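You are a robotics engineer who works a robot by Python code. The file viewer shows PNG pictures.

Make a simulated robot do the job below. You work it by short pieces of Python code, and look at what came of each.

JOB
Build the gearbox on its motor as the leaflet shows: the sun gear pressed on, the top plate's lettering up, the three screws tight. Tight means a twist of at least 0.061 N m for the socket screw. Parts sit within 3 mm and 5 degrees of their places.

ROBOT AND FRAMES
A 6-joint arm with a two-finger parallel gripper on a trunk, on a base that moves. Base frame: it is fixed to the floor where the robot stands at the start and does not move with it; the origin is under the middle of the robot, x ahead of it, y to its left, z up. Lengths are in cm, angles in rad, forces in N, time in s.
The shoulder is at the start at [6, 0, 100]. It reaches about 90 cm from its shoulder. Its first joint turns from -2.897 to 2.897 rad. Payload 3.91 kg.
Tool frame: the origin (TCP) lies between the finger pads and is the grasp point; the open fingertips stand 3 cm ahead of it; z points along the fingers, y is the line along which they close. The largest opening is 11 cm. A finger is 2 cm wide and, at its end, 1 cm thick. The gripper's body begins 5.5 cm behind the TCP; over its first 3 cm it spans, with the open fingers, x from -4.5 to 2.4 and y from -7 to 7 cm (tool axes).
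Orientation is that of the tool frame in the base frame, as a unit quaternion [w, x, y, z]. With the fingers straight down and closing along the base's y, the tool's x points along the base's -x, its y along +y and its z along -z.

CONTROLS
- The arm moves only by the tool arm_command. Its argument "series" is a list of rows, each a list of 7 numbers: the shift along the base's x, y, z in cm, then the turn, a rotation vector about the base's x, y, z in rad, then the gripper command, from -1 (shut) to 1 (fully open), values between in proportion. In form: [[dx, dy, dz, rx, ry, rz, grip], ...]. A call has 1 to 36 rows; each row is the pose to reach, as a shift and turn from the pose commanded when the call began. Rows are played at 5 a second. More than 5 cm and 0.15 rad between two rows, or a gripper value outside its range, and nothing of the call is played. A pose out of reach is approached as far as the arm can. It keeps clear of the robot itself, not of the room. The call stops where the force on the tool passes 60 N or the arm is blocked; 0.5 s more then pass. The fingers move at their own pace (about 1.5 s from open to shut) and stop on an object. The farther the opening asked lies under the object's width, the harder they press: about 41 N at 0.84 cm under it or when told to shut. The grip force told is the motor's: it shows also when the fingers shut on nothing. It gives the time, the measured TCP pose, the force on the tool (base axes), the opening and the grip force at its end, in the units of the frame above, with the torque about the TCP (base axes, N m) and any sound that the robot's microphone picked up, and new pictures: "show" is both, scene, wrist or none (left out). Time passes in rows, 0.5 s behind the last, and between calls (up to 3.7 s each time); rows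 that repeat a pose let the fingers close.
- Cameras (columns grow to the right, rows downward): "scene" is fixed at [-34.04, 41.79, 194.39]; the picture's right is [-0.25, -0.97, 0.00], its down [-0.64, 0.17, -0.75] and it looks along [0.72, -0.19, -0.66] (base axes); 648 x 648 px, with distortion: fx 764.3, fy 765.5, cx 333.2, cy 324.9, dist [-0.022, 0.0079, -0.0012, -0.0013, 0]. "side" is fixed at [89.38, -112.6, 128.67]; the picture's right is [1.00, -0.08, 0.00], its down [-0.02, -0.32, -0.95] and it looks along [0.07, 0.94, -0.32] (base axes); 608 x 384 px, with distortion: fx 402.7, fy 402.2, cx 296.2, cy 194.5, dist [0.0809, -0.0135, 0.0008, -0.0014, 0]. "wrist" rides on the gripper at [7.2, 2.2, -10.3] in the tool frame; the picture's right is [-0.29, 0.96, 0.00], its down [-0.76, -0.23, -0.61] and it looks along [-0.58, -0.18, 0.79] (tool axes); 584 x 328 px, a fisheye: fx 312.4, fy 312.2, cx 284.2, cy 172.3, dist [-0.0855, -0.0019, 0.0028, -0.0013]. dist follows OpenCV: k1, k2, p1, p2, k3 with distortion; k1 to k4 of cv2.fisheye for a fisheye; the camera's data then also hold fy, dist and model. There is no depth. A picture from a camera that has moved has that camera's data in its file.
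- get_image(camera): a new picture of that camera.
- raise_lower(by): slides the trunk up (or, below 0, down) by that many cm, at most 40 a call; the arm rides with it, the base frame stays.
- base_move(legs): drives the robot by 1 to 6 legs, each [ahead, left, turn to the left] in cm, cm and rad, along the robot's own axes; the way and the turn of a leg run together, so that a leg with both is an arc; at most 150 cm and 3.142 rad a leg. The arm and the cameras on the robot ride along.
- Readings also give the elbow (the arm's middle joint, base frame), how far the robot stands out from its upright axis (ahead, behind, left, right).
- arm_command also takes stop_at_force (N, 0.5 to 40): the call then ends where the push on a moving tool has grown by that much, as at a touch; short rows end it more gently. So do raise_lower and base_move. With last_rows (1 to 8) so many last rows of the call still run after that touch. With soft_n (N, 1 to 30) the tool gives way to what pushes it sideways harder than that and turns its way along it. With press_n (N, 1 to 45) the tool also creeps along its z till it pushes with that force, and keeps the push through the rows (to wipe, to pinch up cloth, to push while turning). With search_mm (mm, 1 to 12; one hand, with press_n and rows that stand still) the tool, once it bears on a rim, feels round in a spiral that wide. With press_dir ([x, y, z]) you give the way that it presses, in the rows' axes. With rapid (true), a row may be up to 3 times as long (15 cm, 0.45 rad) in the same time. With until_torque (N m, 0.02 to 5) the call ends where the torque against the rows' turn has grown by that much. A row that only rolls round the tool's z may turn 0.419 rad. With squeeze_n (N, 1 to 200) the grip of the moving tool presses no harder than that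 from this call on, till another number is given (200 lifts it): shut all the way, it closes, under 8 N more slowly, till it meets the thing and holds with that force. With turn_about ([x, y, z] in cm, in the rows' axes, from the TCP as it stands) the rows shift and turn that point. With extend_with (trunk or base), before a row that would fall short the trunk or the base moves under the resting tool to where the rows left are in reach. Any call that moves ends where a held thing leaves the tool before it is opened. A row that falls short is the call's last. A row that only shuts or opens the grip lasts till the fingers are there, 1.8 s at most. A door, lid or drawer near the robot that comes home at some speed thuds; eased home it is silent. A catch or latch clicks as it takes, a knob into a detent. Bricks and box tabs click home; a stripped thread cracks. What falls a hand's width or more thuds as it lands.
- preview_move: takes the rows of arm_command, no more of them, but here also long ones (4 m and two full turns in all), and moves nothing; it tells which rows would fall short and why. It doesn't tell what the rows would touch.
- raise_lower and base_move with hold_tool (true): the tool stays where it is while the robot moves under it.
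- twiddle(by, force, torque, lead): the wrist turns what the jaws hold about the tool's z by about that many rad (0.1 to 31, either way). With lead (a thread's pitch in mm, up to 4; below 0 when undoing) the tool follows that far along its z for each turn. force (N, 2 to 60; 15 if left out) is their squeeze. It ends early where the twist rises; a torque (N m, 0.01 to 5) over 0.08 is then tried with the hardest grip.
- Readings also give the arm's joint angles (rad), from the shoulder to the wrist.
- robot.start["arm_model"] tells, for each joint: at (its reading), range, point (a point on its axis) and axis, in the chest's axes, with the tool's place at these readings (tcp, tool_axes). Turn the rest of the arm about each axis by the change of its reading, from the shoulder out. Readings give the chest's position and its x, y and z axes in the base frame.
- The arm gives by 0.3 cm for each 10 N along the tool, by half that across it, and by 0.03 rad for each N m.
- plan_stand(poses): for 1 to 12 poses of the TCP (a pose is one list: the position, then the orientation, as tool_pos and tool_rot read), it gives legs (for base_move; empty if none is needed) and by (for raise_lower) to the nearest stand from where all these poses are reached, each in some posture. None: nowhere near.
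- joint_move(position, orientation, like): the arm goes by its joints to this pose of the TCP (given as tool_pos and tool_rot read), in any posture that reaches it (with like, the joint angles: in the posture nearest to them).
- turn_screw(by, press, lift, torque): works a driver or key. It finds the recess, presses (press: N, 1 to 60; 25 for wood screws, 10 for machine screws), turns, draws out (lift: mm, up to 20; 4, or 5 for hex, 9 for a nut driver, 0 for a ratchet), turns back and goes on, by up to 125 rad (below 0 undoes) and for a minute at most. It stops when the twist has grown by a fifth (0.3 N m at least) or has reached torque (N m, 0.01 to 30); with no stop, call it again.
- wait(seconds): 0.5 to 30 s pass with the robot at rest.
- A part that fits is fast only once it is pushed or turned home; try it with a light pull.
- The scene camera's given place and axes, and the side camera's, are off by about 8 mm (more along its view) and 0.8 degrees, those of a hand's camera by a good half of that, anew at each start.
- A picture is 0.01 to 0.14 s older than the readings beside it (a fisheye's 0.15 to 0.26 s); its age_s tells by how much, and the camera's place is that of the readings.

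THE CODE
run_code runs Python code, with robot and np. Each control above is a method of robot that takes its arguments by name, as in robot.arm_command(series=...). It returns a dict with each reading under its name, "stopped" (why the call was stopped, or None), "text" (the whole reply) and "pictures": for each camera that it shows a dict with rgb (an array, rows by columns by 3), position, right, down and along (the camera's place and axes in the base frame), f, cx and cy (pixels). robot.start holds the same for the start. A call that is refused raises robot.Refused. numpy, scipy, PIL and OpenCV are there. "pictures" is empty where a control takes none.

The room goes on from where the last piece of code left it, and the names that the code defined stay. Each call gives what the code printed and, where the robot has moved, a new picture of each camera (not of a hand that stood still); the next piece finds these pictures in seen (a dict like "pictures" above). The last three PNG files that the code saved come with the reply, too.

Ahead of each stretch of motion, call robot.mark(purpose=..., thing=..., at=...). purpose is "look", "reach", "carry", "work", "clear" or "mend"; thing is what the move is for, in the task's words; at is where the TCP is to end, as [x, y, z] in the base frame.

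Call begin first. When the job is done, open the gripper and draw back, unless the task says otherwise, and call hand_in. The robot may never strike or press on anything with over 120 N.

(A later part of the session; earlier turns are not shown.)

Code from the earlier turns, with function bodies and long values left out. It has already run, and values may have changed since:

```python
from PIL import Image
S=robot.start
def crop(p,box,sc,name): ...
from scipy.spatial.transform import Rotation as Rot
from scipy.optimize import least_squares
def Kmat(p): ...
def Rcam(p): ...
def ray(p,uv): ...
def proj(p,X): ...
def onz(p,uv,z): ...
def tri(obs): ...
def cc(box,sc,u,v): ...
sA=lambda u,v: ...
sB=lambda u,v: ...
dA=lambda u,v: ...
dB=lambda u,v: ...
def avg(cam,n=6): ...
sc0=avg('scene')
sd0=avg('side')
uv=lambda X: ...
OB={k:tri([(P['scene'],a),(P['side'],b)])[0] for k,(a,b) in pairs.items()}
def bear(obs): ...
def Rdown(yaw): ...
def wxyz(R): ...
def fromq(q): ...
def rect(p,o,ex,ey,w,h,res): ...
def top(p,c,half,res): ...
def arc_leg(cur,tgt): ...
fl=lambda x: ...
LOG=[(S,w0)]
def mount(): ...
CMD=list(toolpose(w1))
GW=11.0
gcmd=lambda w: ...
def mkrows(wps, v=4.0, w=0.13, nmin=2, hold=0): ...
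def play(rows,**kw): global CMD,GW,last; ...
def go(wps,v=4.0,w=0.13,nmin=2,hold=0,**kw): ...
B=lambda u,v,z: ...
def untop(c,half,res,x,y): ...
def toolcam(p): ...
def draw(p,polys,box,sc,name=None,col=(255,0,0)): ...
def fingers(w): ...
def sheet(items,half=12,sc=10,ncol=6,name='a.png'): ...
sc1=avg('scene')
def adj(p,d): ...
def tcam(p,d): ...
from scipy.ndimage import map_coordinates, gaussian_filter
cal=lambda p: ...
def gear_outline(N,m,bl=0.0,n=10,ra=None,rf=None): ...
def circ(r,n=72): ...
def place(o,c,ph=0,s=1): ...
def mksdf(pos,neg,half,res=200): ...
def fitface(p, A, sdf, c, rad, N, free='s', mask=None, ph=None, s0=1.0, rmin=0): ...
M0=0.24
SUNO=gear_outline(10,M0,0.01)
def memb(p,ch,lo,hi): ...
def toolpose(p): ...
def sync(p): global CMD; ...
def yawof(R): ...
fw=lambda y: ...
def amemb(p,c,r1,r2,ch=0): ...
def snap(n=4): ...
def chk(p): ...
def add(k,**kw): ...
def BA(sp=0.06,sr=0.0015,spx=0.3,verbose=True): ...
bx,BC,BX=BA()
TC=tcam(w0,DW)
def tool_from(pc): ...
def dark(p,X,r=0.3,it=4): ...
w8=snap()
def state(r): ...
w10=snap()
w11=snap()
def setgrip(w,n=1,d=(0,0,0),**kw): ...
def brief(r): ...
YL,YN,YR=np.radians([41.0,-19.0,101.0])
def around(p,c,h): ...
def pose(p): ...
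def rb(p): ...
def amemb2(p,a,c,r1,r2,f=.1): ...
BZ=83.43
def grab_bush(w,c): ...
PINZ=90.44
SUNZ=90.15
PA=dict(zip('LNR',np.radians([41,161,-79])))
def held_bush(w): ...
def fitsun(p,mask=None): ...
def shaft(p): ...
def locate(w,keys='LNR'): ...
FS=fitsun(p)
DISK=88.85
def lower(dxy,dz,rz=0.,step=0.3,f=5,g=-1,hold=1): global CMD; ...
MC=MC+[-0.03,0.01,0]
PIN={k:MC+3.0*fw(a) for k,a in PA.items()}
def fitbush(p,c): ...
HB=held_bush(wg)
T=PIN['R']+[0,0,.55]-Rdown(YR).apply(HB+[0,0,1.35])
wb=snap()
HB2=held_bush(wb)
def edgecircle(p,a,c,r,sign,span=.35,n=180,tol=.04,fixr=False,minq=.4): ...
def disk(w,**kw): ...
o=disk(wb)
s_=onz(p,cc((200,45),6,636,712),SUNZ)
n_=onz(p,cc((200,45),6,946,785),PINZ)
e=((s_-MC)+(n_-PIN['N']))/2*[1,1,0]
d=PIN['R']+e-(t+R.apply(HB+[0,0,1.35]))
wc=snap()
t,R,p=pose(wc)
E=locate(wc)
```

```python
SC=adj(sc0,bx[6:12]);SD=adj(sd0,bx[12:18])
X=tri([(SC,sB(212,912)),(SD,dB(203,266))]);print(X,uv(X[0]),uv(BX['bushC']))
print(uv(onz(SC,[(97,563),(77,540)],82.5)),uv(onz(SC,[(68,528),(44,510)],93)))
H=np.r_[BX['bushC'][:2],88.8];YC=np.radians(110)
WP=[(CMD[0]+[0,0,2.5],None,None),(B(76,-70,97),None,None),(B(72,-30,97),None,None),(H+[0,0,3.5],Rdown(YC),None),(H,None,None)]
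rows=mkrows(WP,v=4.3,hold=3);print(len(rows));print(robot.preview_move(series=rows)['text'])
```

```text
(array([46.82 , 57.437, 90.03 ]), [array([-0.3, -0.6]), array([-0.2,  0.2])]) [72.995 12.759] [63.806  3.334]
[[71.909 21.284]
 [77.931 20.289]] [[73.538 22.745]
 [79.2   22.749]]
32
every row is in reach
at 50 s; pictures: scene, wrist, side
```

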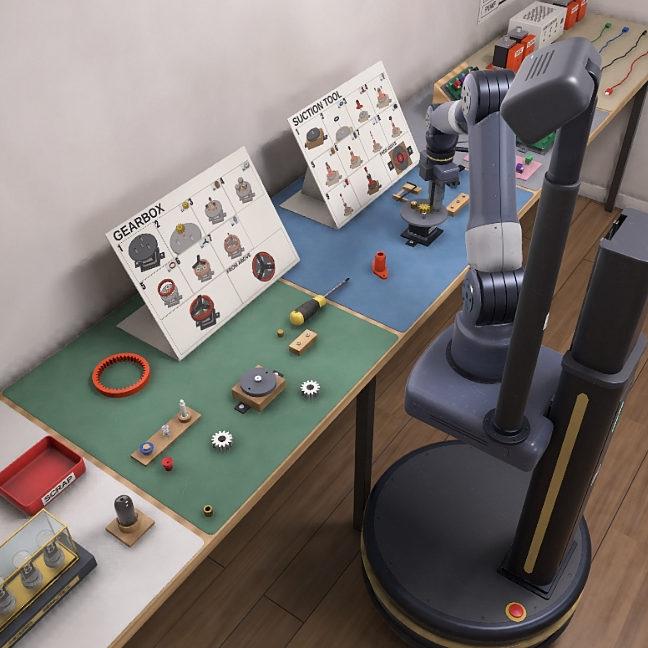

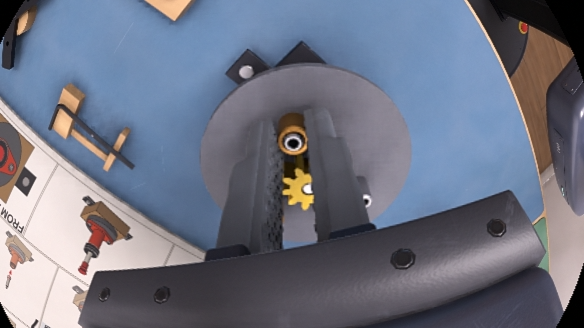

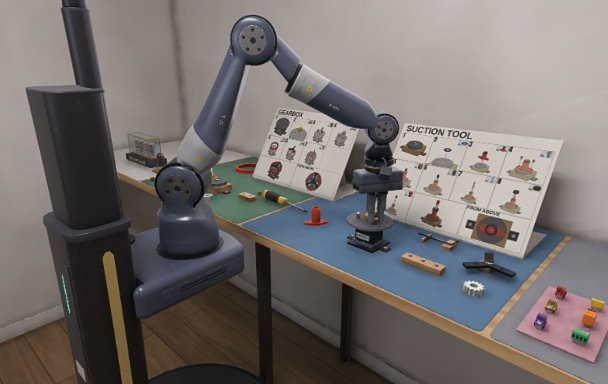

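```python
def grab_bush(w,c):
    t,R,p=pose(w);c=fitbush(p,np.r_[c[:2],BZ]);d=c+[0,0,2.2]-t
    go([(CMD[0]+d*[1,1,.5],None,None),(CMD[0]+d,None,None)],v=1.5,hold=2)
    w=snap(2);t,R,p=pose(w);c=fitbush(p,c);h=R.inv().apply(c-t);print('in tool',h);assert abs(h[0])<.35 and abs(h[1])<.35
    setgrip(0,squeeze_n=20)
    return h
robot.mark(purpose='clear',thing='second bush',at=fl(CMD[0]+[0,0,3]))
setgrip(3.0)
robot.mark(purpose='reach',thing='third bush',at=fl(np.r_[BX['bushC'][:2],85.65]))
WP[3]=(H+[0,0,3.5],Rdown(np.radians(100)),None)
go(WP,v=4.3,hold=3)
wa=snap();chk(wa);wC=wa
h=grab_bush(wa,BX['bushC'])
wg=snap(2);t,R,p=pose(wg);HZ=t[2]-BZ;HB=held_bush(wg);print(HB)
```

```text
clock: 50.7 | tool_pos: [116.72, -21.22, 92.44] | tool_rot: [0.0, 0.771, -0.636, -0.002] | force: [-0.5, -1.1, -0.2] | mean force: [0.64, 0.15, 0.78] | moment: [-0.01, 0.02, -0.06] | width: 3.01 | grip_force: 0.0 | joint angles: [0.829, 0.614, 0.0, 1.445, 0.002, 1.089, -1.864] | stopped: None
clock: 57.8 | tool_pos: [45.8, 44.23, 88.67] | tool_rot: [-0.001, 0.766, -0.643, -0.001] | force: [0.2, -0.2, 0.0] | mean force: [0.12, 0.04, -0.2] | moment: [0.0, 0.03, 0.0] | width: 3.01 | grip_force: 0.1 | joint angles: [-1.222, 1.171, 0.0, 0.539, 0.002, 1.426, 0.204] | stopped: None
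cam tool [46.09  44.432 88.65 ] -cmd [ 0.045  0.136 -0.15 ] [ 4.031  2.619 -2.272] | read-cmd [-0.245 -0.066 -0.13 ] [ 2.817  0.246 -0.382]
{'c': array([46.005, 44.306, 83.43 ]), 's': np.float64(1.0435), 'off': np.float64(0.023), 'rms': np.float64(0.045)}
clock: 58.9 | tool_pos: [46.05, 44.24, 85.45] | tool_rot: [0.0, 0.766, -0.643, -0.001] | force: [0.2, -0.3, 0.1] | mean force: [-0.61, 0.01, -0.42] | moment: [0.02, 0.01, -0.03] | width: 3.01 | grip_force: 0.1 | joint angles: [-1.218, 1.197, 0.0, 0.583, 0.002, 1.358, 0.202] | stopped: None
{'c': array([45.955, 44.437, 83.43 ]), 's': np.float64(1.0111), 'off': np.float64(0.014), 'rms': np.float64(0.112)}
in tool [-0.199  0.175  2.106]
clock: 60.1 | tool_pos: [46.07, 44.28, 85.44] | tool_rot: [0.001, 0.766, -0.643, -0.001] | force: [-0.2, 0.6, 0.6] | mean force: [-0.14, 0.04, 0.07] | moment: [0.01, 0.02, -0.02] | width: 1.42 | grip_force: 16.8 | joint angles: [-1.218, 1.201, 0.0, 0.576, 0.002, 1.363, 0.201] | stopped: None
{'c': array([46.159, 44.448, 83.43 ]), 's': np.float64(1.0271), 'off': np.float64(-0.024), 'rms': np.float64(0.221)}
[-0.103 -0.028  2.119]
at 60 s; pictures: scene, wrist, side
```

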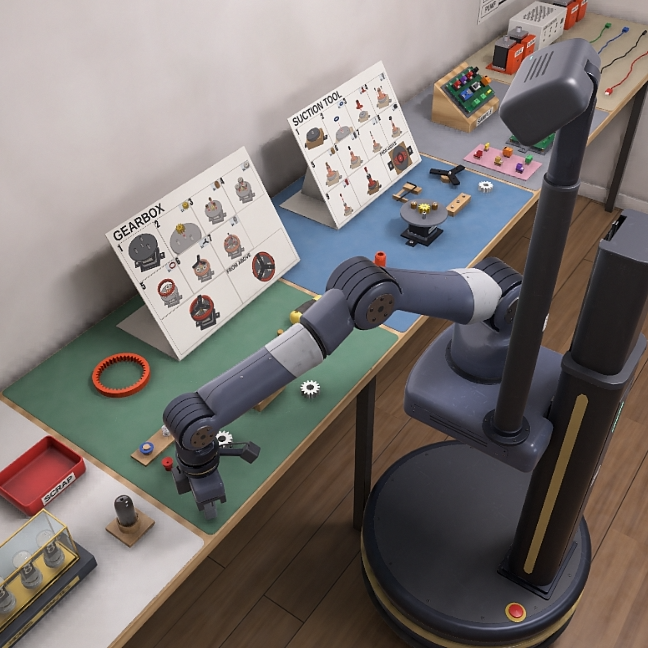

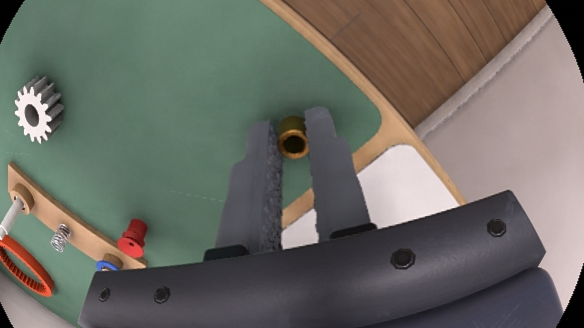

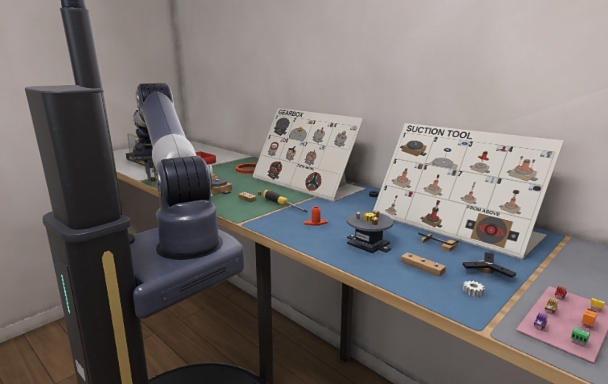

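```python
T=PIN['N']+[0,0,2.2]-Rdown(YN).apply(HB+[0,0,1.35])
robot.mark(purpose='carry',thing='third bush',at=fl(T-[0,0,3.8]))
go([(CMD[0]+[0,0,4],None,None),(B(69,-20,96),Rdown(np.radians(80)),None),(B(75,-65,98.5),Rdown(np.radians(15)),None),(T+[0,0,1.5],Rdown(YN),None),(T,None,None)],v=4.3,hold=3)
wb=snap();chk(wb);E=locate(wb,'N')
t,R,p=pose(wb);e=E['N'];d=PIN['N']+e-(t+R.apply(HB+[0,0,1.35]));print(HB,d,disk(wb))
draw(p,[place(circ(.42),PIN[k]+e) for k in PIN]+[place(circ(.5),t+R.apply(HB)),place(circ(.72),t+R.apply(HB+[0,0,1.35]))],(220,60,380,200),8,'a.png');
```

```text
clock: 67.0 | tool_pos: [113.14, -17.29, 96.24] | tool_rot: [-0.001, 0.166, 0.986, 0.0] | force: [0.8, -0.3, -0.1] | mean force: [-0.29, 0.19, -0.11] | moment: [0.02, 0.01, -0.02] | width: 1.42 | grip_force: 16.3 | joint angles: [0.745, 0.475, 0.0, 1.536, 0.0, 1.131, 0.314] | stopped: None
cam tool [113.134 -17.174  96.098] -cmd [-0.071  0.038 -0.011] [-0.338 -0.653 -0.853] | read-cmd [-0.066 -0.078  0.131] [ 0.33   1.973 -1.973]
{'N': array([-0.189,  0.077,  0.   ]), 'S': array([-0.024,  0.485,  0.   ])}
[-0.103 -0.028  2.119] [-0.118  0.097 -2.26 ] (array([115.864, -18.14 ,  88.85 ]), np.float64(5.838), 97, np.float64(0.015))
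at 67 s; pictures: scene, wrist, side, a.png
```

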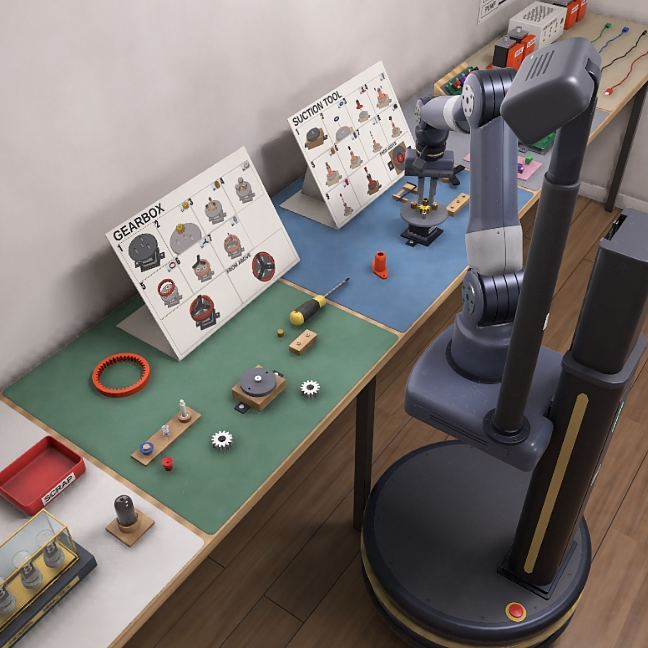

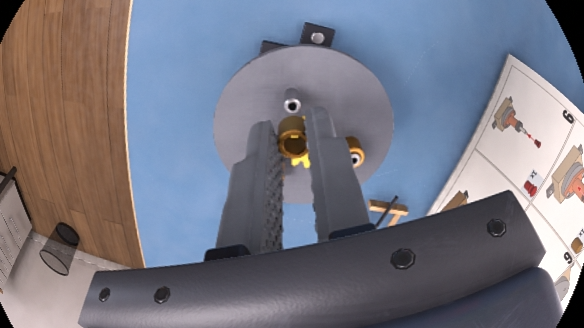

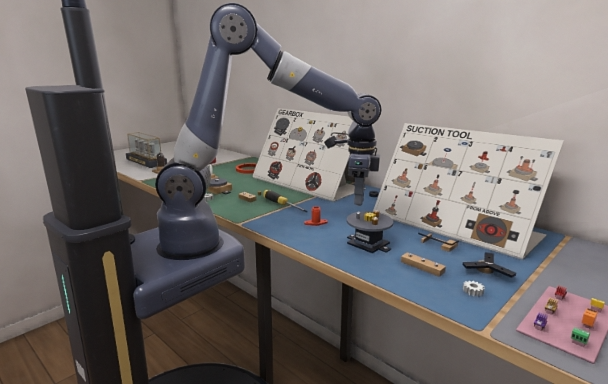

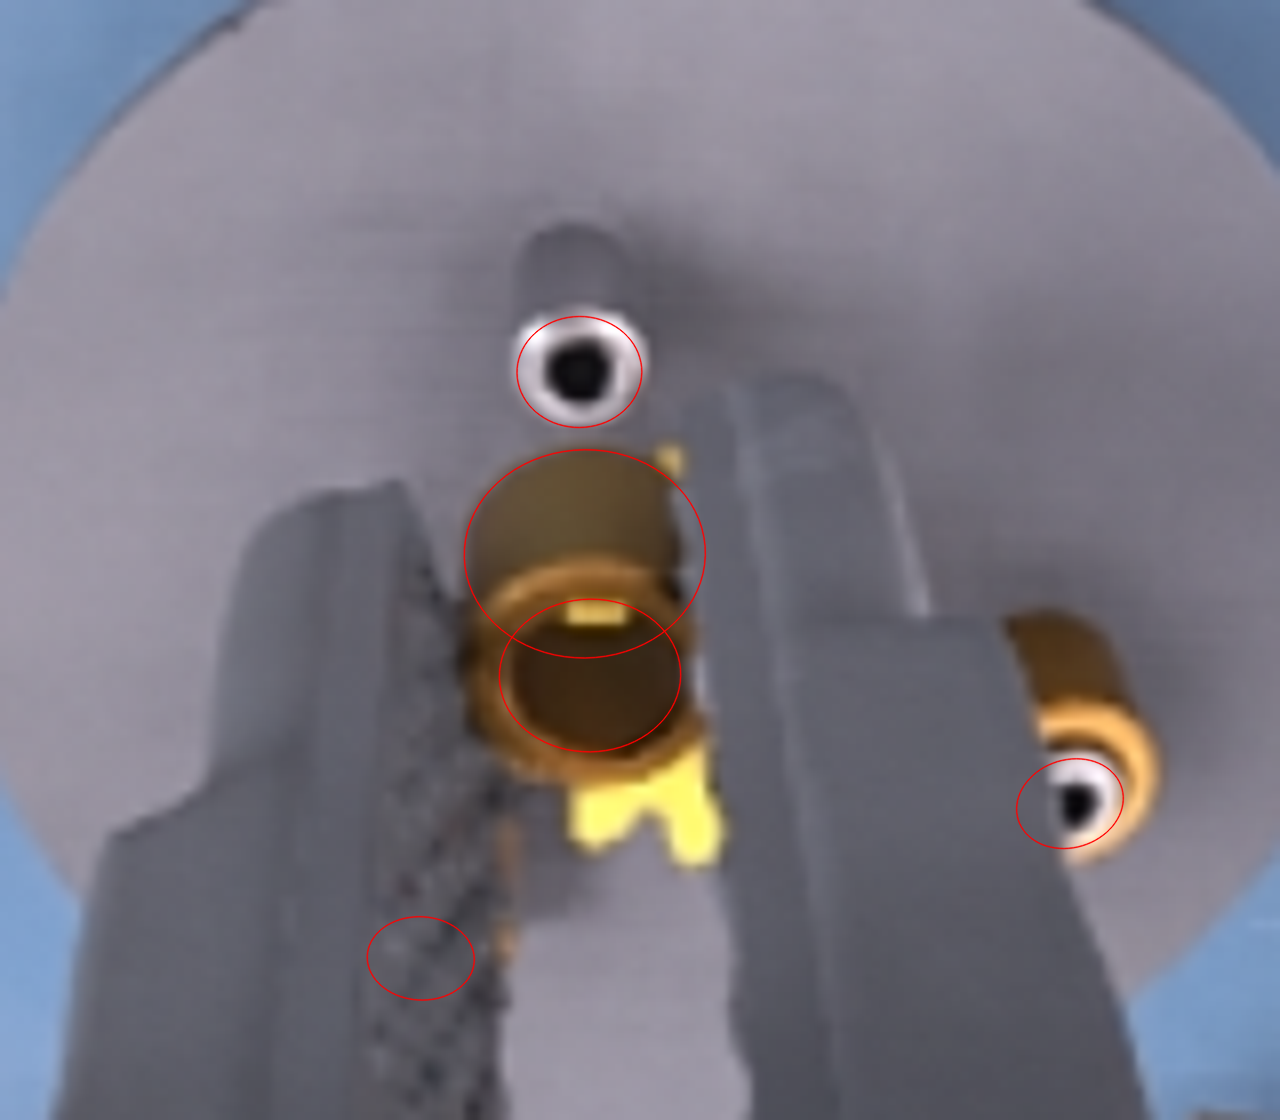

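```python
HB=onz(TC,cc((220,60),8,596,677),HZ);d=PIN['N']+e-(t+R.apply(HB+[0,0,1.35]));print(HB,d)
off=(PIN['N']+e-disk(wb)[0])*[1,1,0]
go([(CMD[0]+d+[0,0,.4],None,None)],v=1.2,hold=3)
wb2=snap();chk(wb2);t,R,p=pose(wb2);o=disk(wb2);d=np.r_[o[0][:2],PINZ]+off-(t+R.apply(HB+[0,0,1.35]));print(o,d)
assert np.linalg.norm(d[:2])<0.15
r=lower(d,-d[2]+PINZ-DISK+0.1,hold=3)
wc=snap();chk(wc);t,R,p=pose(wc);E=locate(wc);print('bush bottom',t+R.apply(HB+[0,0,1.35]))
draw(p,[place(circ(.5),t+R.apply(HB))],(190,60,390,240),5,'a.png');
```

```text
[-0.117  0.005  2.119] [-0.141  0.07  -2.26 ]
clock: 68.1 | tool_pos: [112.97, -17.19, 94.3] | tool_rot: [-0.002, 0.166, 0.986, 0.0] | force: [-0.2, 0.7, 0.1] | mean force: [0.09, 0.17, -0.35] | moment: [-0.01, -0.02, 0.0] | width: 1.42 | grip_force: 17.4 | joint angles: [0.74, 0.497, 0.0, 1.569, 0.0, 1.077, 0.319] | stopped: None
cam tool [112.942 -17.07   94.333] -cmd [-0.123  0.072  0.084] [-0.237  1.792 -0.372] | read-cmd [-0.094 -0.048  0.051] [ 0.66   3.946 -1.973]
(array([115.97 , -18.302,  88.85 ]), np.float64(5.861), 94, np.float64(0.013)) [ 0.153 -0.195 -0.407]
Traceback (most recent call last):
  File "code39", line 6, in <module>
    assert np.linalg.norm(d[:2])<0.15
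           ^^^^^^^^^^^^^^^^^^^^^^^^^^
AssertionError
at 68 s; pictures: scene, wrist, side
```

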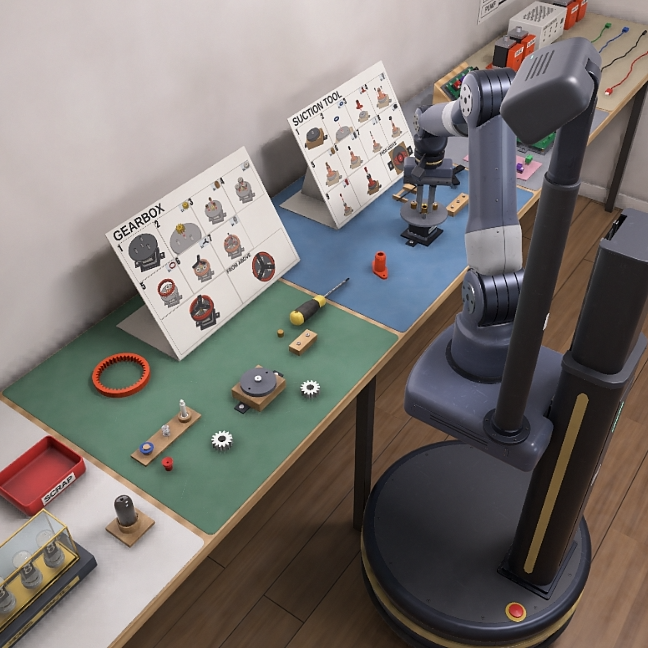

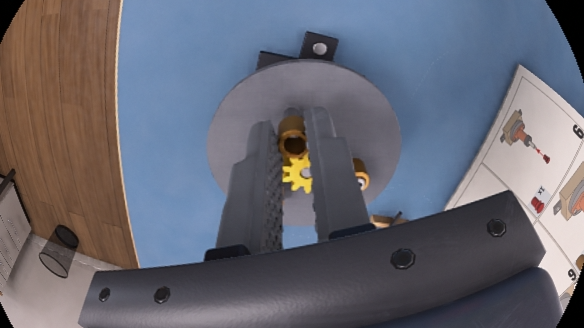

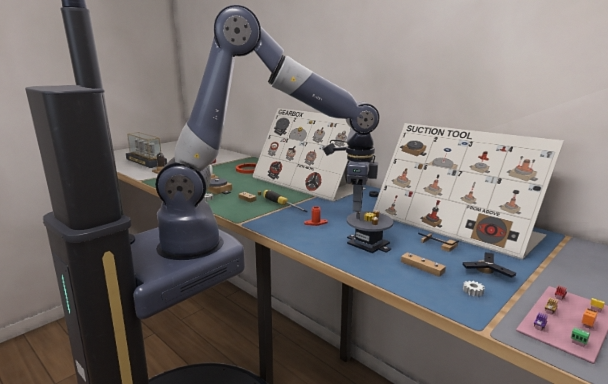

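```python
e=(np.r_[o[0][:2],PINZ]+off-PIN['N'])
draw(p,[place(circ(.42),PIN[k]+e) for k in PIN]+[place(circ(.42),PIN['N']+e-[0,0,1.6]),place(circ(.5),t+R.apply(HB)),place(circ(.72),t+R.apply(HB+[0,0,1.35])),place(SUNO,np.r_[MC[:2],SUNZ]+e,FS['ph'],FS['s']),place(circ(o[1]),o[0])],(200,50,410,230),6,'a.png');
AM=S['arm_model']
def FK(q):
    Rr=Rot.identity();tt=np.zeros(3)
    for i in range(7):
        a=np.array(AM['axis'][i]);
        if not a.any(): continue
        Ri=Rot.from_rotvec(a/np.linalg.norm(a)*(q[i]-AM['at'][i]));pt=np.array(AM['point'][i]);tt=tt+Rr.apply(pt-Ri.apply(pt));Rr=Rr*Ri
    return tt+Rr.apply(AM['tcp']),Rr*Rot.from_matrix(np.array(AM['tool_axes']).T)
L=[x for x in LOG[1:]]
CH=np.array([x[0]['chest position'] for x in L]);CR=Rot.from_matrix([np.array(x[0]['chest axes']).T for x in L]);print(CH.mean(0),CH.std(0),CR.as_rotvec().mean(0)*1e3,CR.as_rotvec().std(0)*1e3)
ch,cr=CH.mean(0),CR.mean()
def FKw(q): a,b=FK(q);return ch+cr.apply(a),cr*b
J6=[0,1,3,4,5,6]
def IK(t,R,q0):
    def f(x):
        q=np.array(q0,float);q[J6]=x;a,b=FKw(q);return np.r_[a-t,(b*R.inv()).as_rotvec()*30]
    q=np.array(q0,float);q[J6]=least_squares(f,q[J6]).x;return q
for rd,w in L:
    if 'cmd' not in w: continue
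    q=np.array(rd['joint angles']);a,b=FKw(q);qc=IK(*w['cmd'],q);tc_,Rc_=toolpose(w)
    print(rd['clock'],'q-qc',np.round((q-qc)[J6]*1e3,1),'read-FK',np.round(rd['tool_pos']-a,2),'cam-FK',np.round(tc_-a,2),'chest',np.round(rd['chest position']-ch,2),np.round((Rot.from_matrix(np.array(rd['chest axes']).T)*cr.inv()).as_rotvec()*1e3,1))
```

```text
[ 65.632 -20.477  99.985] [0.101 0.089 0.052] [ -0.599   0.322 727.68 ] [0.715 0.404 0.099]
10.4 q-qc [ 1.6 -2.1  2.1  3.1 -3.3 -3.7] read-FK [-0.03  0.09 -0.04] cam-FK [ 0.1   0.06 -0.08] chest [ 0.05 -0.    0.01] [-0.7 -0.1 -0. ]
12.5 q-qc [-2.1 -5.4  0.8 -1.9 -3.8  9.3] read-FK [-0.05  0.04 -0.12] cam-FK [-0.    0.09 -0.07] chest [-0.02 -0.    0.1 ] [-0.8 -0.2 -0. ]
13.4 q-qc [-3.5 -4.1 -0.3 -3.9  0.9 11.7] read-FK [-0.03  0.22 -0.01] cam-FK [-0.02  0.11 -0.01] chest [-0.02 -0.    0.1 ] [-0.8 -0.2 -0. ]
17.9 q-qc [-5.   3.4 -1.1  0.1 -0.9  8.5] read-FK [ 0.01 -0.07  0.08] cam-FK [0.03 0.02 0.05] chest [ 0.03  0.02 -0.02] [ 0.6  0.5 -0.1]
19.2 q-qc [-3.8 -3.6 -1.4  0.1  4.3  7.3] read-FK [-0.06 -0.1  -0.05] cam-FK [-0.06  0.07 -0.09] chest [ 0.04  0.02 -0.02] [ 0.6  0.5 -0. ]
21.5 q-qc [-6.  -4.7  0.5 -1.8  4.6  7.5] read-FK [ 0.1  -0.02  0.1 ] cam-FK [0.03 0.07 0.01] chest [ 0.04  0.01 -0.01] [ 0.6  0.5 -0.1]
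22.9 q-qc [-6.   0.3 -1.5 -1.8 -2.4  9.5] read-FK [-0.12 -0.01  0.13] cam-FK [-0.08  0.03  0.12] chest [-0.06 -0.11  0.08] [ 0.7 -1.  -0. ]
25.2 q-qc [ -6.   17.4  16.1  -1.9 -34.2   7.5] read-FK [ 0.04 -0.02  0.  ] cam-FK [ 0.16  0.13 -0.08] chest [ 0.07 -0.14 -0.05] [0.6 0.4 0.1]
28.5 q-qc [  2.9   4.3   1.9   2.7 -10.1  -0.3] read-FK [-0.04 -0.01  0.13] cam-FK [ 0.16  0.13 -0.02] chest [-0.06  0.15 -0.1 ] [0.1 0.4 0.1]
29.6 q-qc [  1.3  -2.4   6.8   2.7 -10.2   2.2] read-FK [0.04 0.06 0.03] cam-FK [0.03 0.02 0.  ] chest [-0.06  0.15 -0.1 ] [ 0.1  0.4 -0. ]
31.0 q-qc [-0.7 -0.4  2.8  0.7 -5.2  6.2] read-FK [ 0.01  0.01 -0.01] cam-FK [ 0.06  0.04 -0.1 ] chest [-0.06  0.15 -0.1 ] [ 0.   0.4 -0. ]
34.0 q-qc [ 1.2 -1.9  4.8  2.2 -3.5  2.8] read-FK [-0.02 -0.11  0.03] cam-FK [ 0.12 -0.   -0.07] chest [-0.05  0.1  -0.1 ] [ 0.5  0.5 -0.1]
36.0 q-qc [ 2.5 -1.8  3.8  0.2 -4.7  5.4] read-FK [ 0.03  0.08 -0.03] cam-FK [0.09 0.12 0.05] chest [-0.05  0.03 -0.01] [ 0.6  0.5 -0. ]
40.8 q-qc [-2.4  6.3 -1.8 -0.9 -6.5  6.2] read-FK [-0.16 -0.05 -0.07] cam-FK [-0.02  0.11  0.03] chest [ 0.11 -0.07  0.  ] [ 0.2 -0.2 -0. ]
41.7 q-qc [-3.8  3.7 -1.1 -0.7 -0.6  6.4] read-FK [-0.08  0.22 -0.03] cam-FK [0.11 0.1  0.1 ] chest [ 0.12 -0.06  0.  ] [-0. -0. -0.]
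43.1 q-qc [-5.8  3.7 -3.1 -3.7  2.4 12.4] read-FK [-0.04  0.17  0.13] cam-FK [0.06 0.16 0.08] chest [ 0.11 -0.07  0.  ] [ 0.2 -0.2 -0. ]
47.5 q-qc [-0.2 -2.4  2.1  2.1 -0.3  0.3] read-FK [-0.09 -0.03  0.03] cam-FK [ 0.13  0.07 -0.02] chest [ 0.16 -0.12  0.  ] [ 0.6  0.4 -0. ]
50.1 q-qc [-0.  -3.   2.8  0.1 -0.4  2.2] read-FK [ 0.13  0.03 -0.01] cam-FK [0.18 0.28 0.13] chest [ 0.11 -0.03 -0.01] [ 0.7  0.5 -0. ]
57.8 q-qc [ -1.1 -11.2  21.4   2.8 -16.3   0.7] read-FK [-0.18  0.11 -0.16] cam-FK [ 0.11  0.31 -0.18] chest [-0.22  0.11  0.03] [-0.9 -1.2 -0. ]
58.9 q-qc [  2.1 -14.9  32.1   2.8 -21.4  -0.6] read-FK [-0.25  0.23 -0.25] cam-FK [-0.02  0.29 -0.08] chest [-0.22  0.12  0.03] [-1.  -1.2 -0. ]
60.1 q-qc [  2.1 -10.9  25.1   2.8 -16.4  -1.6] read-FK [-0.21  0.23 -0.23] cam-FK [-0.04  0.35 -0.01] chest [-0.22  0.12  0.03] [-1.  -1.2 -0. ]
67.0 q-qc [ 2.2  1.8 -4.6  0.2  4.1 -2.5] read-FK [-0.15  0.01  0.08] cam-FK [-0.15  0.13 -0.07] chest [ 0.09 -0.12 -0.01] [ 0.6  0.3 -0. ]
68.1 q-qc [-1.2 -0.2 -0.6  0.2  3.1  0.9] read-FK [-0.05 -0.1   0.03] cam-FK [-0.08  0.02  0.06] chest [ 0.1  -0.12 -0.01] [ 0.6  0.4 -0. ]
at 68 s; pictures: a.png
```

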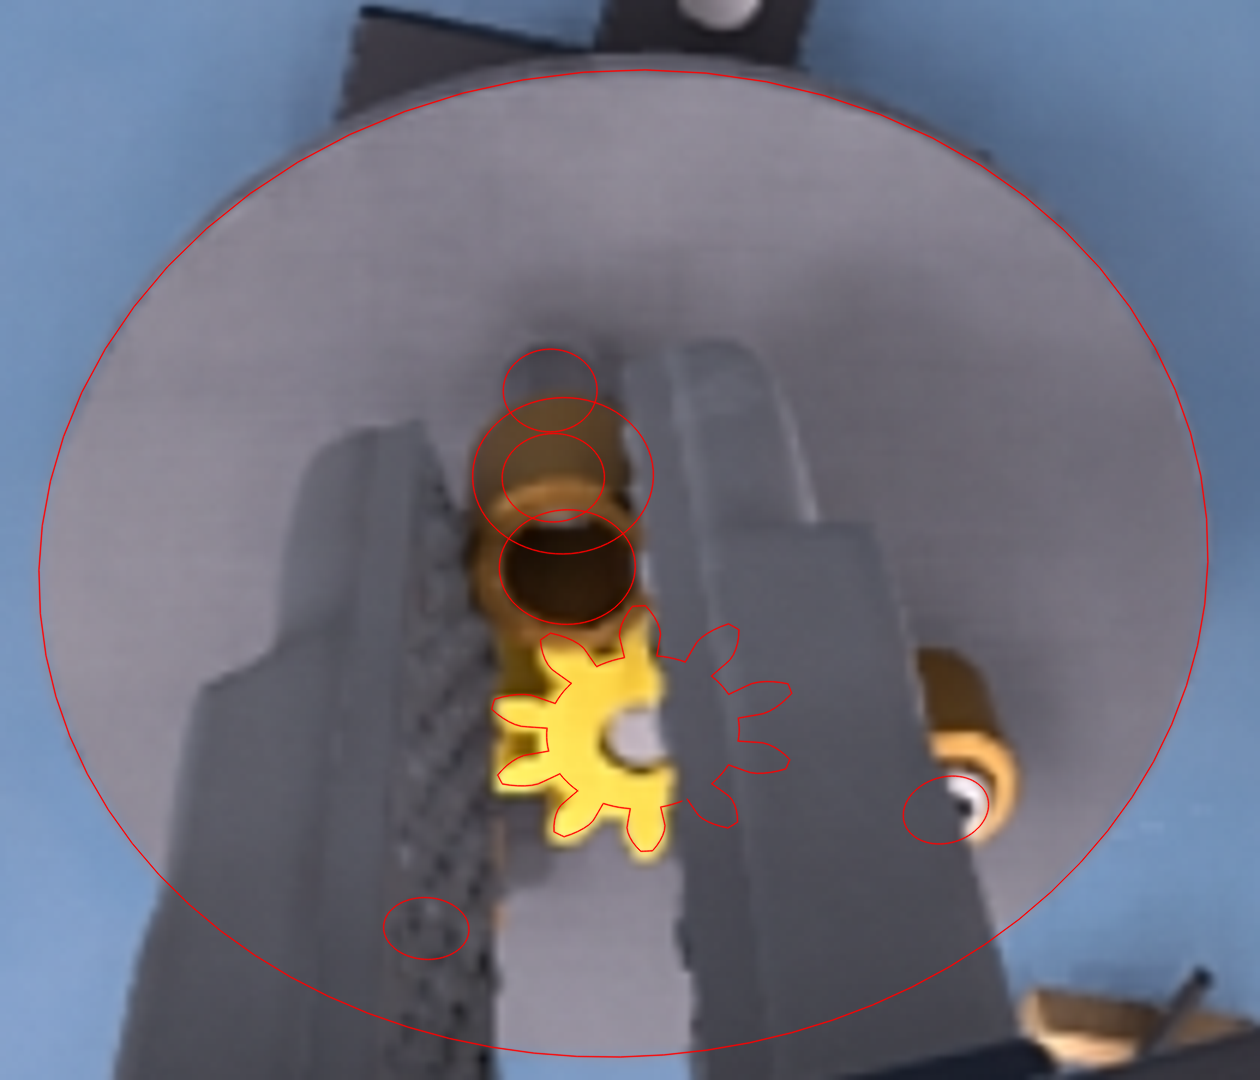

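```python
def nudge(d,rz=0.,n=2,hold=3,g=None):
    g=gcmd(GW) if g is None else g
    rv=np.array([0,0,rz]) if np.isscalar(rz) else np.array(rz)
    rows=[fl(np.array(d)*k/n)+fl(rv*k/n)+[g] for k in range(1,n+1)]
    return play(rows+[rows[-1]]*hold)
nudge(np.r_[d[:2]*.75,-.15])
wb2=snap();chk(wb2);t,R,p=pose(wb2);o=disk(wb2);d=np.r_[o[0][:2],PINZ]+off-(t+R.apply(HB+[0,0,1.35]));print(o,d)
assert np.linalg.norm(d[:2])<0.12
r=lower(d*.8,-d[2]+PINZ-DISK+0.1,hold=3)
wc=snap();chk(wc);t,R,p=pose(wc);E=locate(wc);print('bush bottom',t+R.apply(HB+[0,0,1.35]))
draw(p,[place(circ(.5),t+R.apply(HB))],(190,60,390,240),5,'a.png');
```

```text
clock: 69.2 | tool_pos: [113.21, -17.31, 94.22] | tool_rot: [-0.002, 0.166, 0.986, 0.0] | force: [-0.4, -0.2, -0.1] | mean force: [0.28, 0.16, 0.0] | moment: [0.02, 0.03, -0.02] | width: 1.42 | grip_force: 16.2 | joint angles: [0.745, 0.503, 0.0, 1.566, 0.0, 1.075, 0.314] | stopped: None
cam tool [113.07  -17.326  94.18 ] -cmd [-0.109 -0.038  0.081] [ 0.634  1.616 -1.215] | read-cmd [ 0.031 -0.022  0.121] [ 0.66   3.946 -1.973]
(array([115.989, -18.248,  88.85 ]), np.float64(5.852), 97, np.float64(0.015)) [-0.012  0.045 -0.291]
clock: 71.6 | tool_pos: [113.05, -17.21, 92.36] | tool_rot: [-0.002, 0.166, 0.986, 0.0] | force: [0.7, -0.4, 2.0] | moment: [-0.01, 0.03, 0.02] | width: 1.42 | grip_force: 17.3 | joint angles: [0.744, 0.532, 0.0, 1.585, 0.0, 1.025, 0.316] | stopped in row 9: the force on the tool changed by as much as was asked; the commanded pose now lies on the row's line, as far along as the tool got | stopped: stopped in row 9: the force on the tool changed by as much as was asked; the commanded pose now lies on the row's line, as far along as the tool got
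cam tool [113.104 -17.151  92.239] -cmd [ 0.054  0.059 -0.121] [ 1.567  2.761 -2.027] | read-cmd [0. 0. 0.] [ 0.66   3.946 -1.973]
{'L': array([-0.048,  0.061,  0.   ]), 'N': array([-0.09 ,  0.033,  0.   ]), 'R': array([0.174, 0.487, 0.   ]), 'S': array([-0.106, -0.019,  0.   ])}
bush bottom [113.178 -17.211  88.83 ]
at 72 s; pictures: scene, wrist, side, a.png
```

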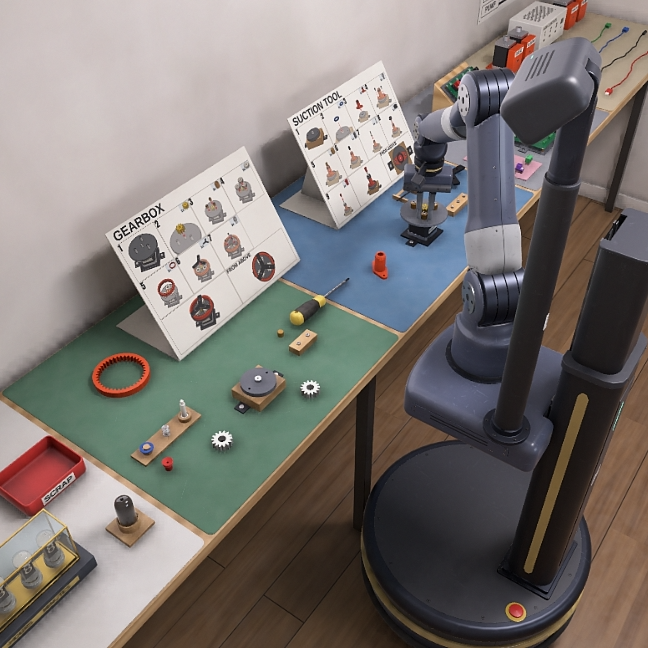

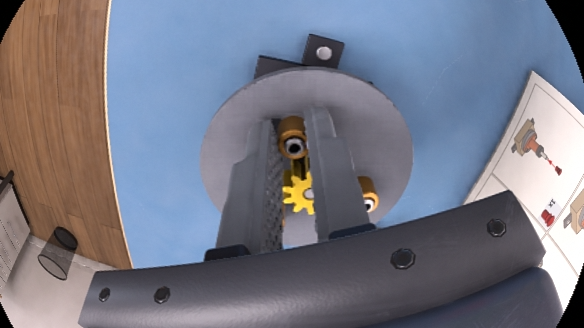

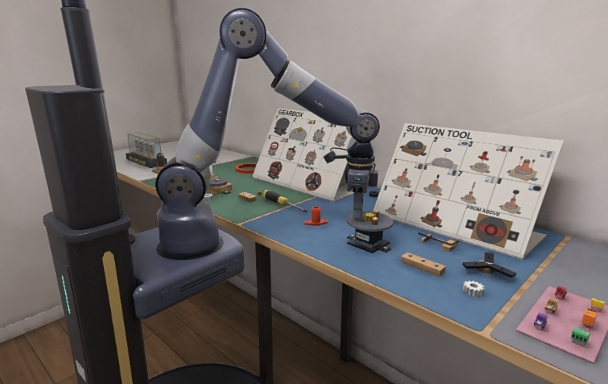

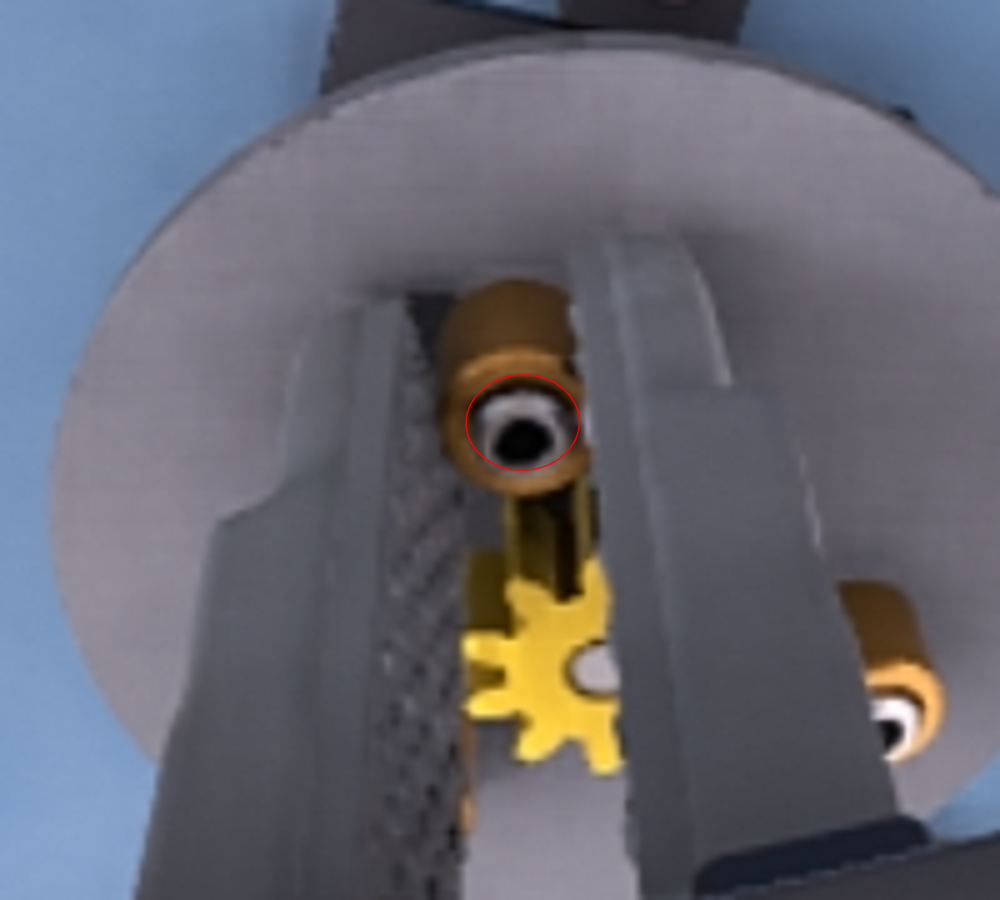

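```python
PZ=83.32;PLO=gear_outline(14,M0,0.015,ra=1.95,rf=1.45);PL=mksdf([PLO],[circ(0.78)],2.8)
def fitpl(p,c,mask=None,it=2,ph=None,rmin=0):
    a=p['rgb'].astype(float).min(2);c=np.array(c,float)
    for _ in range(it):
        hi=np.median(map_coordinates(a,proj(p,place(circ(1.12),c))[:,::-1].T,order=1))
        F=fitface(p,np.clip((a-.62*hi)/(.33*hi),0,1),PL,c,2.3,14,mask=mask,ph=ph,rmin=rmin);c=F['c'];ph=F['ph']
    print(F);return F
OB['pl3']=onz(adj(sc1,bx[6:12]),(221.5,438.5),PZ)
PF={};ims=[]
for k,p,c in(('pl1',BC['w7'],BX['pl1']),('pl2',BC['w1'],BX['pl2']),('pl3',BC['w1'],OB['pl3']),('pl3',pose(wC)[2],OB['pl3'])):
    F=fitpl(p,c);PF[k]=F;ims.append(draw(p,[place(PLO,F['c'],F['ph'],F['s']),place(circ(.78),F['c'])],around(p,F['c'],35),7))
Image.fromarray(np.vstack([np.hstack(ims[:2]),np.hstack(ims[2:])])).save('a.png')
wrap=lambda a,P:(a+P/2)%P-P/2
P14=2*np.pi/14;P10=2*np.pi/10
def mesh(k,phs): a=PA[k];return a+np.pi-wrap(phs-a,P10)*10/14+P14/2
near=lambda ph,y,P:y+wrap(ph-y,P)
PHS=FS['ph']
for k,y in zip('LNR',(YL,YN,YR)): print(k,np.degrees(near(mesh(k,PHS),y,P14)))
F=PF['pl1'];y=near(F['ph'],YN,P14);H=np.r_[F['c'][:2],89.0];print(np.degrees(y))
WP=[(CMD[0]+[0,0,2.5],None,None),(B(74,-99,96),None,5.4),(H+[0,0,2.5],Rdown(y),5.4),(H,None,None)]
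print(robot.preview_move(series=mkrows(WP+[(H-[0,0,3.5],None,None)]))['text'])
```

```text
{'c': array([132.169, -41.949,  83.319]), 'ph': np.float64(0.27639735327398307), 'deg': np.float64(15.84), 's': np.float64(1.0092), 'off': np.float64(0.024), 'blur': np.float64(0.22), 'rms': np.float64(0.102)}
{'c': array([69.956, 21.025, 83.319]), 'ph': np.float64(0.04243242463264216), 'deg': np.float64(2.43), 's': np.float64(1.0076), 'off': np.float64(-0.005), 'blur': np.float64(0.24), 'rms': np.float64(0.112)}
{'c': array([60.995, 39.933, 83.32 ]), 'ph': np.float64(0.09335551124704128), 'deg': np.float64(5.35), 's': np.float64(1.008), 'off': np.float64(-0.005), 'blur': np.float64(0.21), 'rms': np.float64(0.108)}
{'c': array([61.12 , 39.892, 83.32 ]), 'ph': np.float64(0.08743433895848521), 'deg': np.float64(5.01), 's': np.float64(1.021), 'off': np.float64(0.013), 'blur': np.float64(0.17), 'rms': np.float64(0.066)}
L 28.83351624635208
N -22.59505518221937
R 105.97637338920921
-9.877883903100058
every row is in reach
at 72 s; pictures: scene, wrist, side, a.png
```

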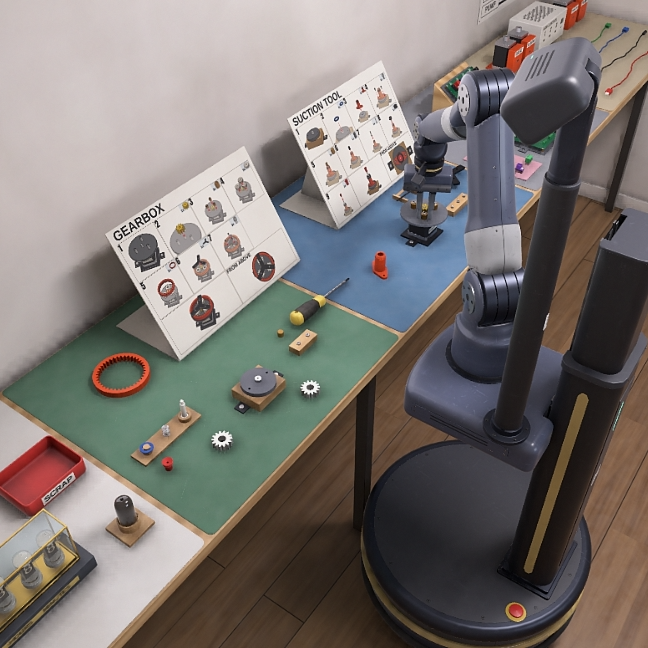

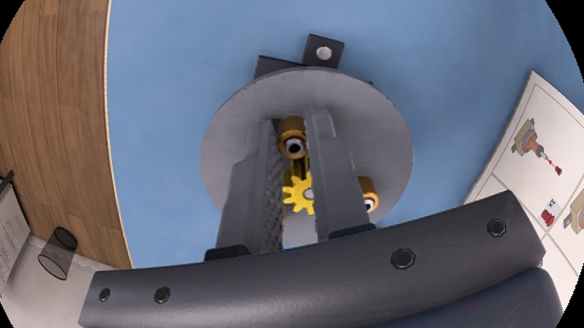

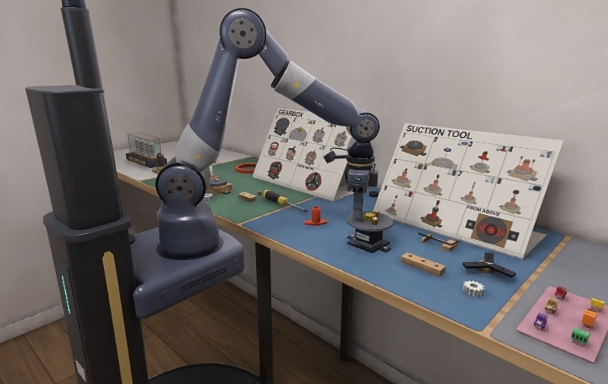

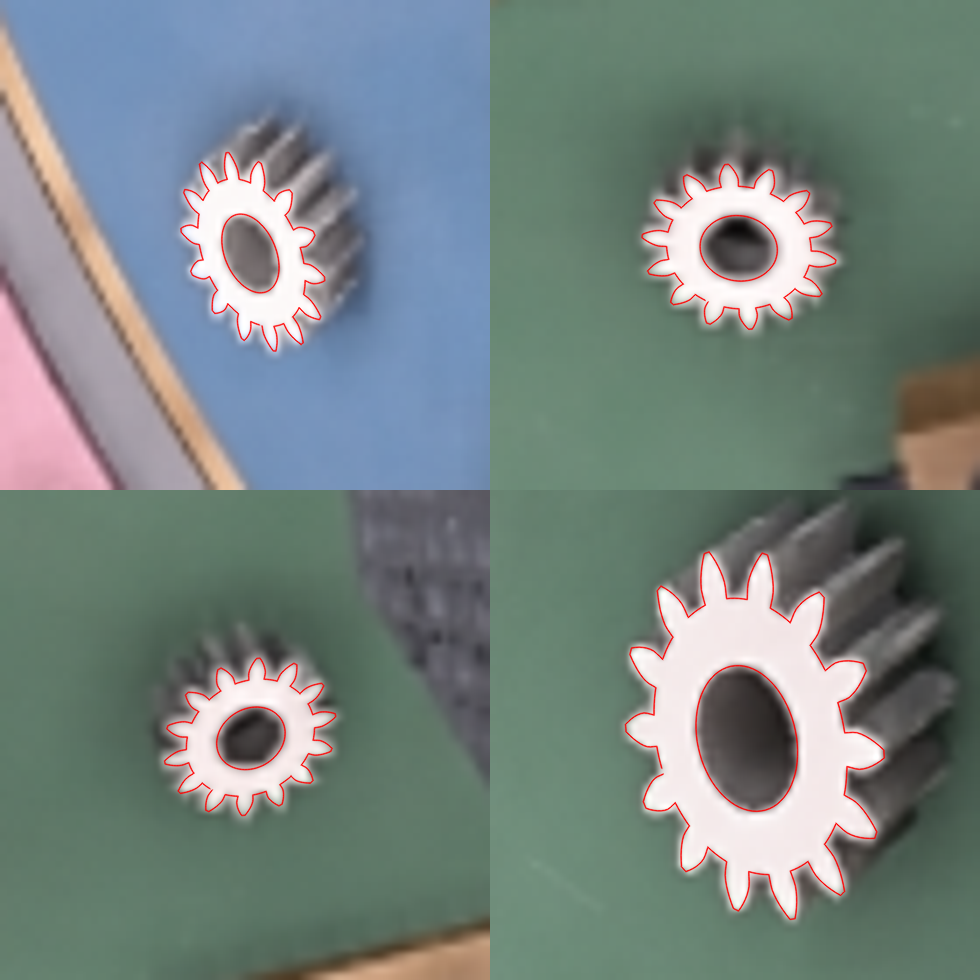

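```python
PLO=gear_outline(14,0.25,0.03,ra=1.97,rf=1.48);PL=mksdf([PLO],[circ(0.78)],2.8)
def grab_pl(w,c):
    t,R,p=pose(w);F=fitpl(p,np.r_[c[:2],PZ]);assert F['rms']<.2 and .93<F['s']<1.07
    c=F['c'];d=c+[0,0,2.2]-t;rz=wrap(F['ph']-yawof(R),P14)
    go([(CMD[0]+d*[1,1,.5],np.array([0,0,rz]),None),(CMD[0]+d,None,None)],v=1.5,hold=2)
    w=snap(2);t,R,p=pose(w);F=fitpl(p,c);h=R.inv().apply(F['c']-t);print('in tool',h,np.degrees(wrap(F['ph']-yawof(R),P14)))
    assert F['rms']<.22 and .93<F['s']<1.07 and abs(h[0])<.35 and abs(h[1])<.35
    setgrip(0,squeeze_n=25)
def held_pl(w):
    t,R,p=pose(w);F=fitpl(p,t+R.apply([0,0,HZ]),ph=yawof(R));return R.inv().apply(F['c']-t),wrap(F['ph']-yawof(R),P14)
robot.mark(purpose='clear',thing='third bush',at=fl(CMD[0]+[0,0,3]))
setgrip(3.0)
robot.mark(purpose='reach',thing='first planet gear',at=fl(np.r_[H[:2],85.55]))
go(WP,v=3.8,hold=3)
wa=snap();chk(wa);wP=wa
grab_pl(wa,PF['pl1']['c'])
wg=snap(2);t,R,p=pose(wg);HZ=t[2]-PZ;HB,HP=held_pl(wg);print(HB,np.degrees(HP))
```

```text
clock: 72.3 | tool_pos: [113.03, -17.2, 92.39] | tool_rot: [-0.002, 0.166, 0.986, 0.0] | force: [0.5, 1.0, -0.2] | mean force: [-0.1, 0.1, -0.01] | moment: [-0.01, -0.02, 0.03] | width: 3.02 | grip_force: 0.1 | joint angles: [0.744, 0.531, 0.0, 1.587, 0.0, 1.026, 0.316] | stopped: None
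clock: 76.2 | tool_pos: [132.04, -42.12, 88.95] | tool_rot: [0.001, 0.089, 0.996, 0.003] | force: [-0.6, -0.1, 0.0] | mean force: [0.03, 0.04, -0.08] | moment: [-0.01, 0.0, 0.0] | width: 5.4 | grip_force: 0.1 | joint angles: [1.121, 1.246, 0.0, 0.382, 0.005, 1.511, -0.216] | stopped: None
cam tool [132.105 -42.118  88.895] -cmd [-0.063 -0.169 -0.105] [ 5.502 -3.172 -5.176] | read-cmd [-0.129 -0.171 -0.05 ] [ 5.806 -2.509 -5.84 ]
{'c': array([131.985, -41.936,  83.32 ]), 'ph': np.float64(0.2794677169351669), 'deg': np.float64(16.01), 's': np.float64(1.0063), 'off': np.float64(0.011), 'blur': np.float64(0.28), 'rms': np.float64(0.09)}
clock: 77.3 | tool_pos: [132.0, -41.91, 85.51] | tool_rot: [0.0, 0.085, 0.996, 0.003] | force: [0.1, -0.8, 0.5] | mean force: [0.04, 0.07, 0.24] | moment: [0.01, -0.02, 0.02] | width: 5.4 | grip_force: 0.1 | joint angles: [1.119, 1.271, 0.0, 0.44, 0.005, 1.433, -0.222] | stopped: None
{'c': array([131.937, -41.956,  83.32 ]), 'ph': np.float64(0.28014686307264564), 'deg': np.float64(16.05), 's': np.float64(0.9954), 'off': np.float64(0.007), 'blur': np.float64(0.31), 'rms': np.float64(0.105)}
in tool [ 0.012 -0.054  2.175] 0.04545683304097795
clock: 78.7 | tool_pos: [132.01, -41.87, 85.54] | tool_rot: [-0.001, 0.082, 0.997, 0.003] | force: [-0.8, -0.2, 0.2] | mean force: [-0.21, -0.03, 0.07] | moment: [-0.02, 0.0, -0.02] | width: 3.74 | grip_force: 24.1 | joint angles: [1.117, 1.274, 0.0, 0.431, 0.005, 1.442, -0.229] | stopped: None
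{'c': array([132.02 , -41.866,  83.32 ]), 'ph': np.float64(0.28061722602427336), 'deg': np.float64(16.08), 's': np.float64(0.996), 'off': np.float64(0.008), 'blur': np.float64(0.33), 'rms': np.float64(0.159)}
[-0.063 -0.019  2.202] -0.31549305790454474
at 79 s; pictures: scene, wrist, side
```

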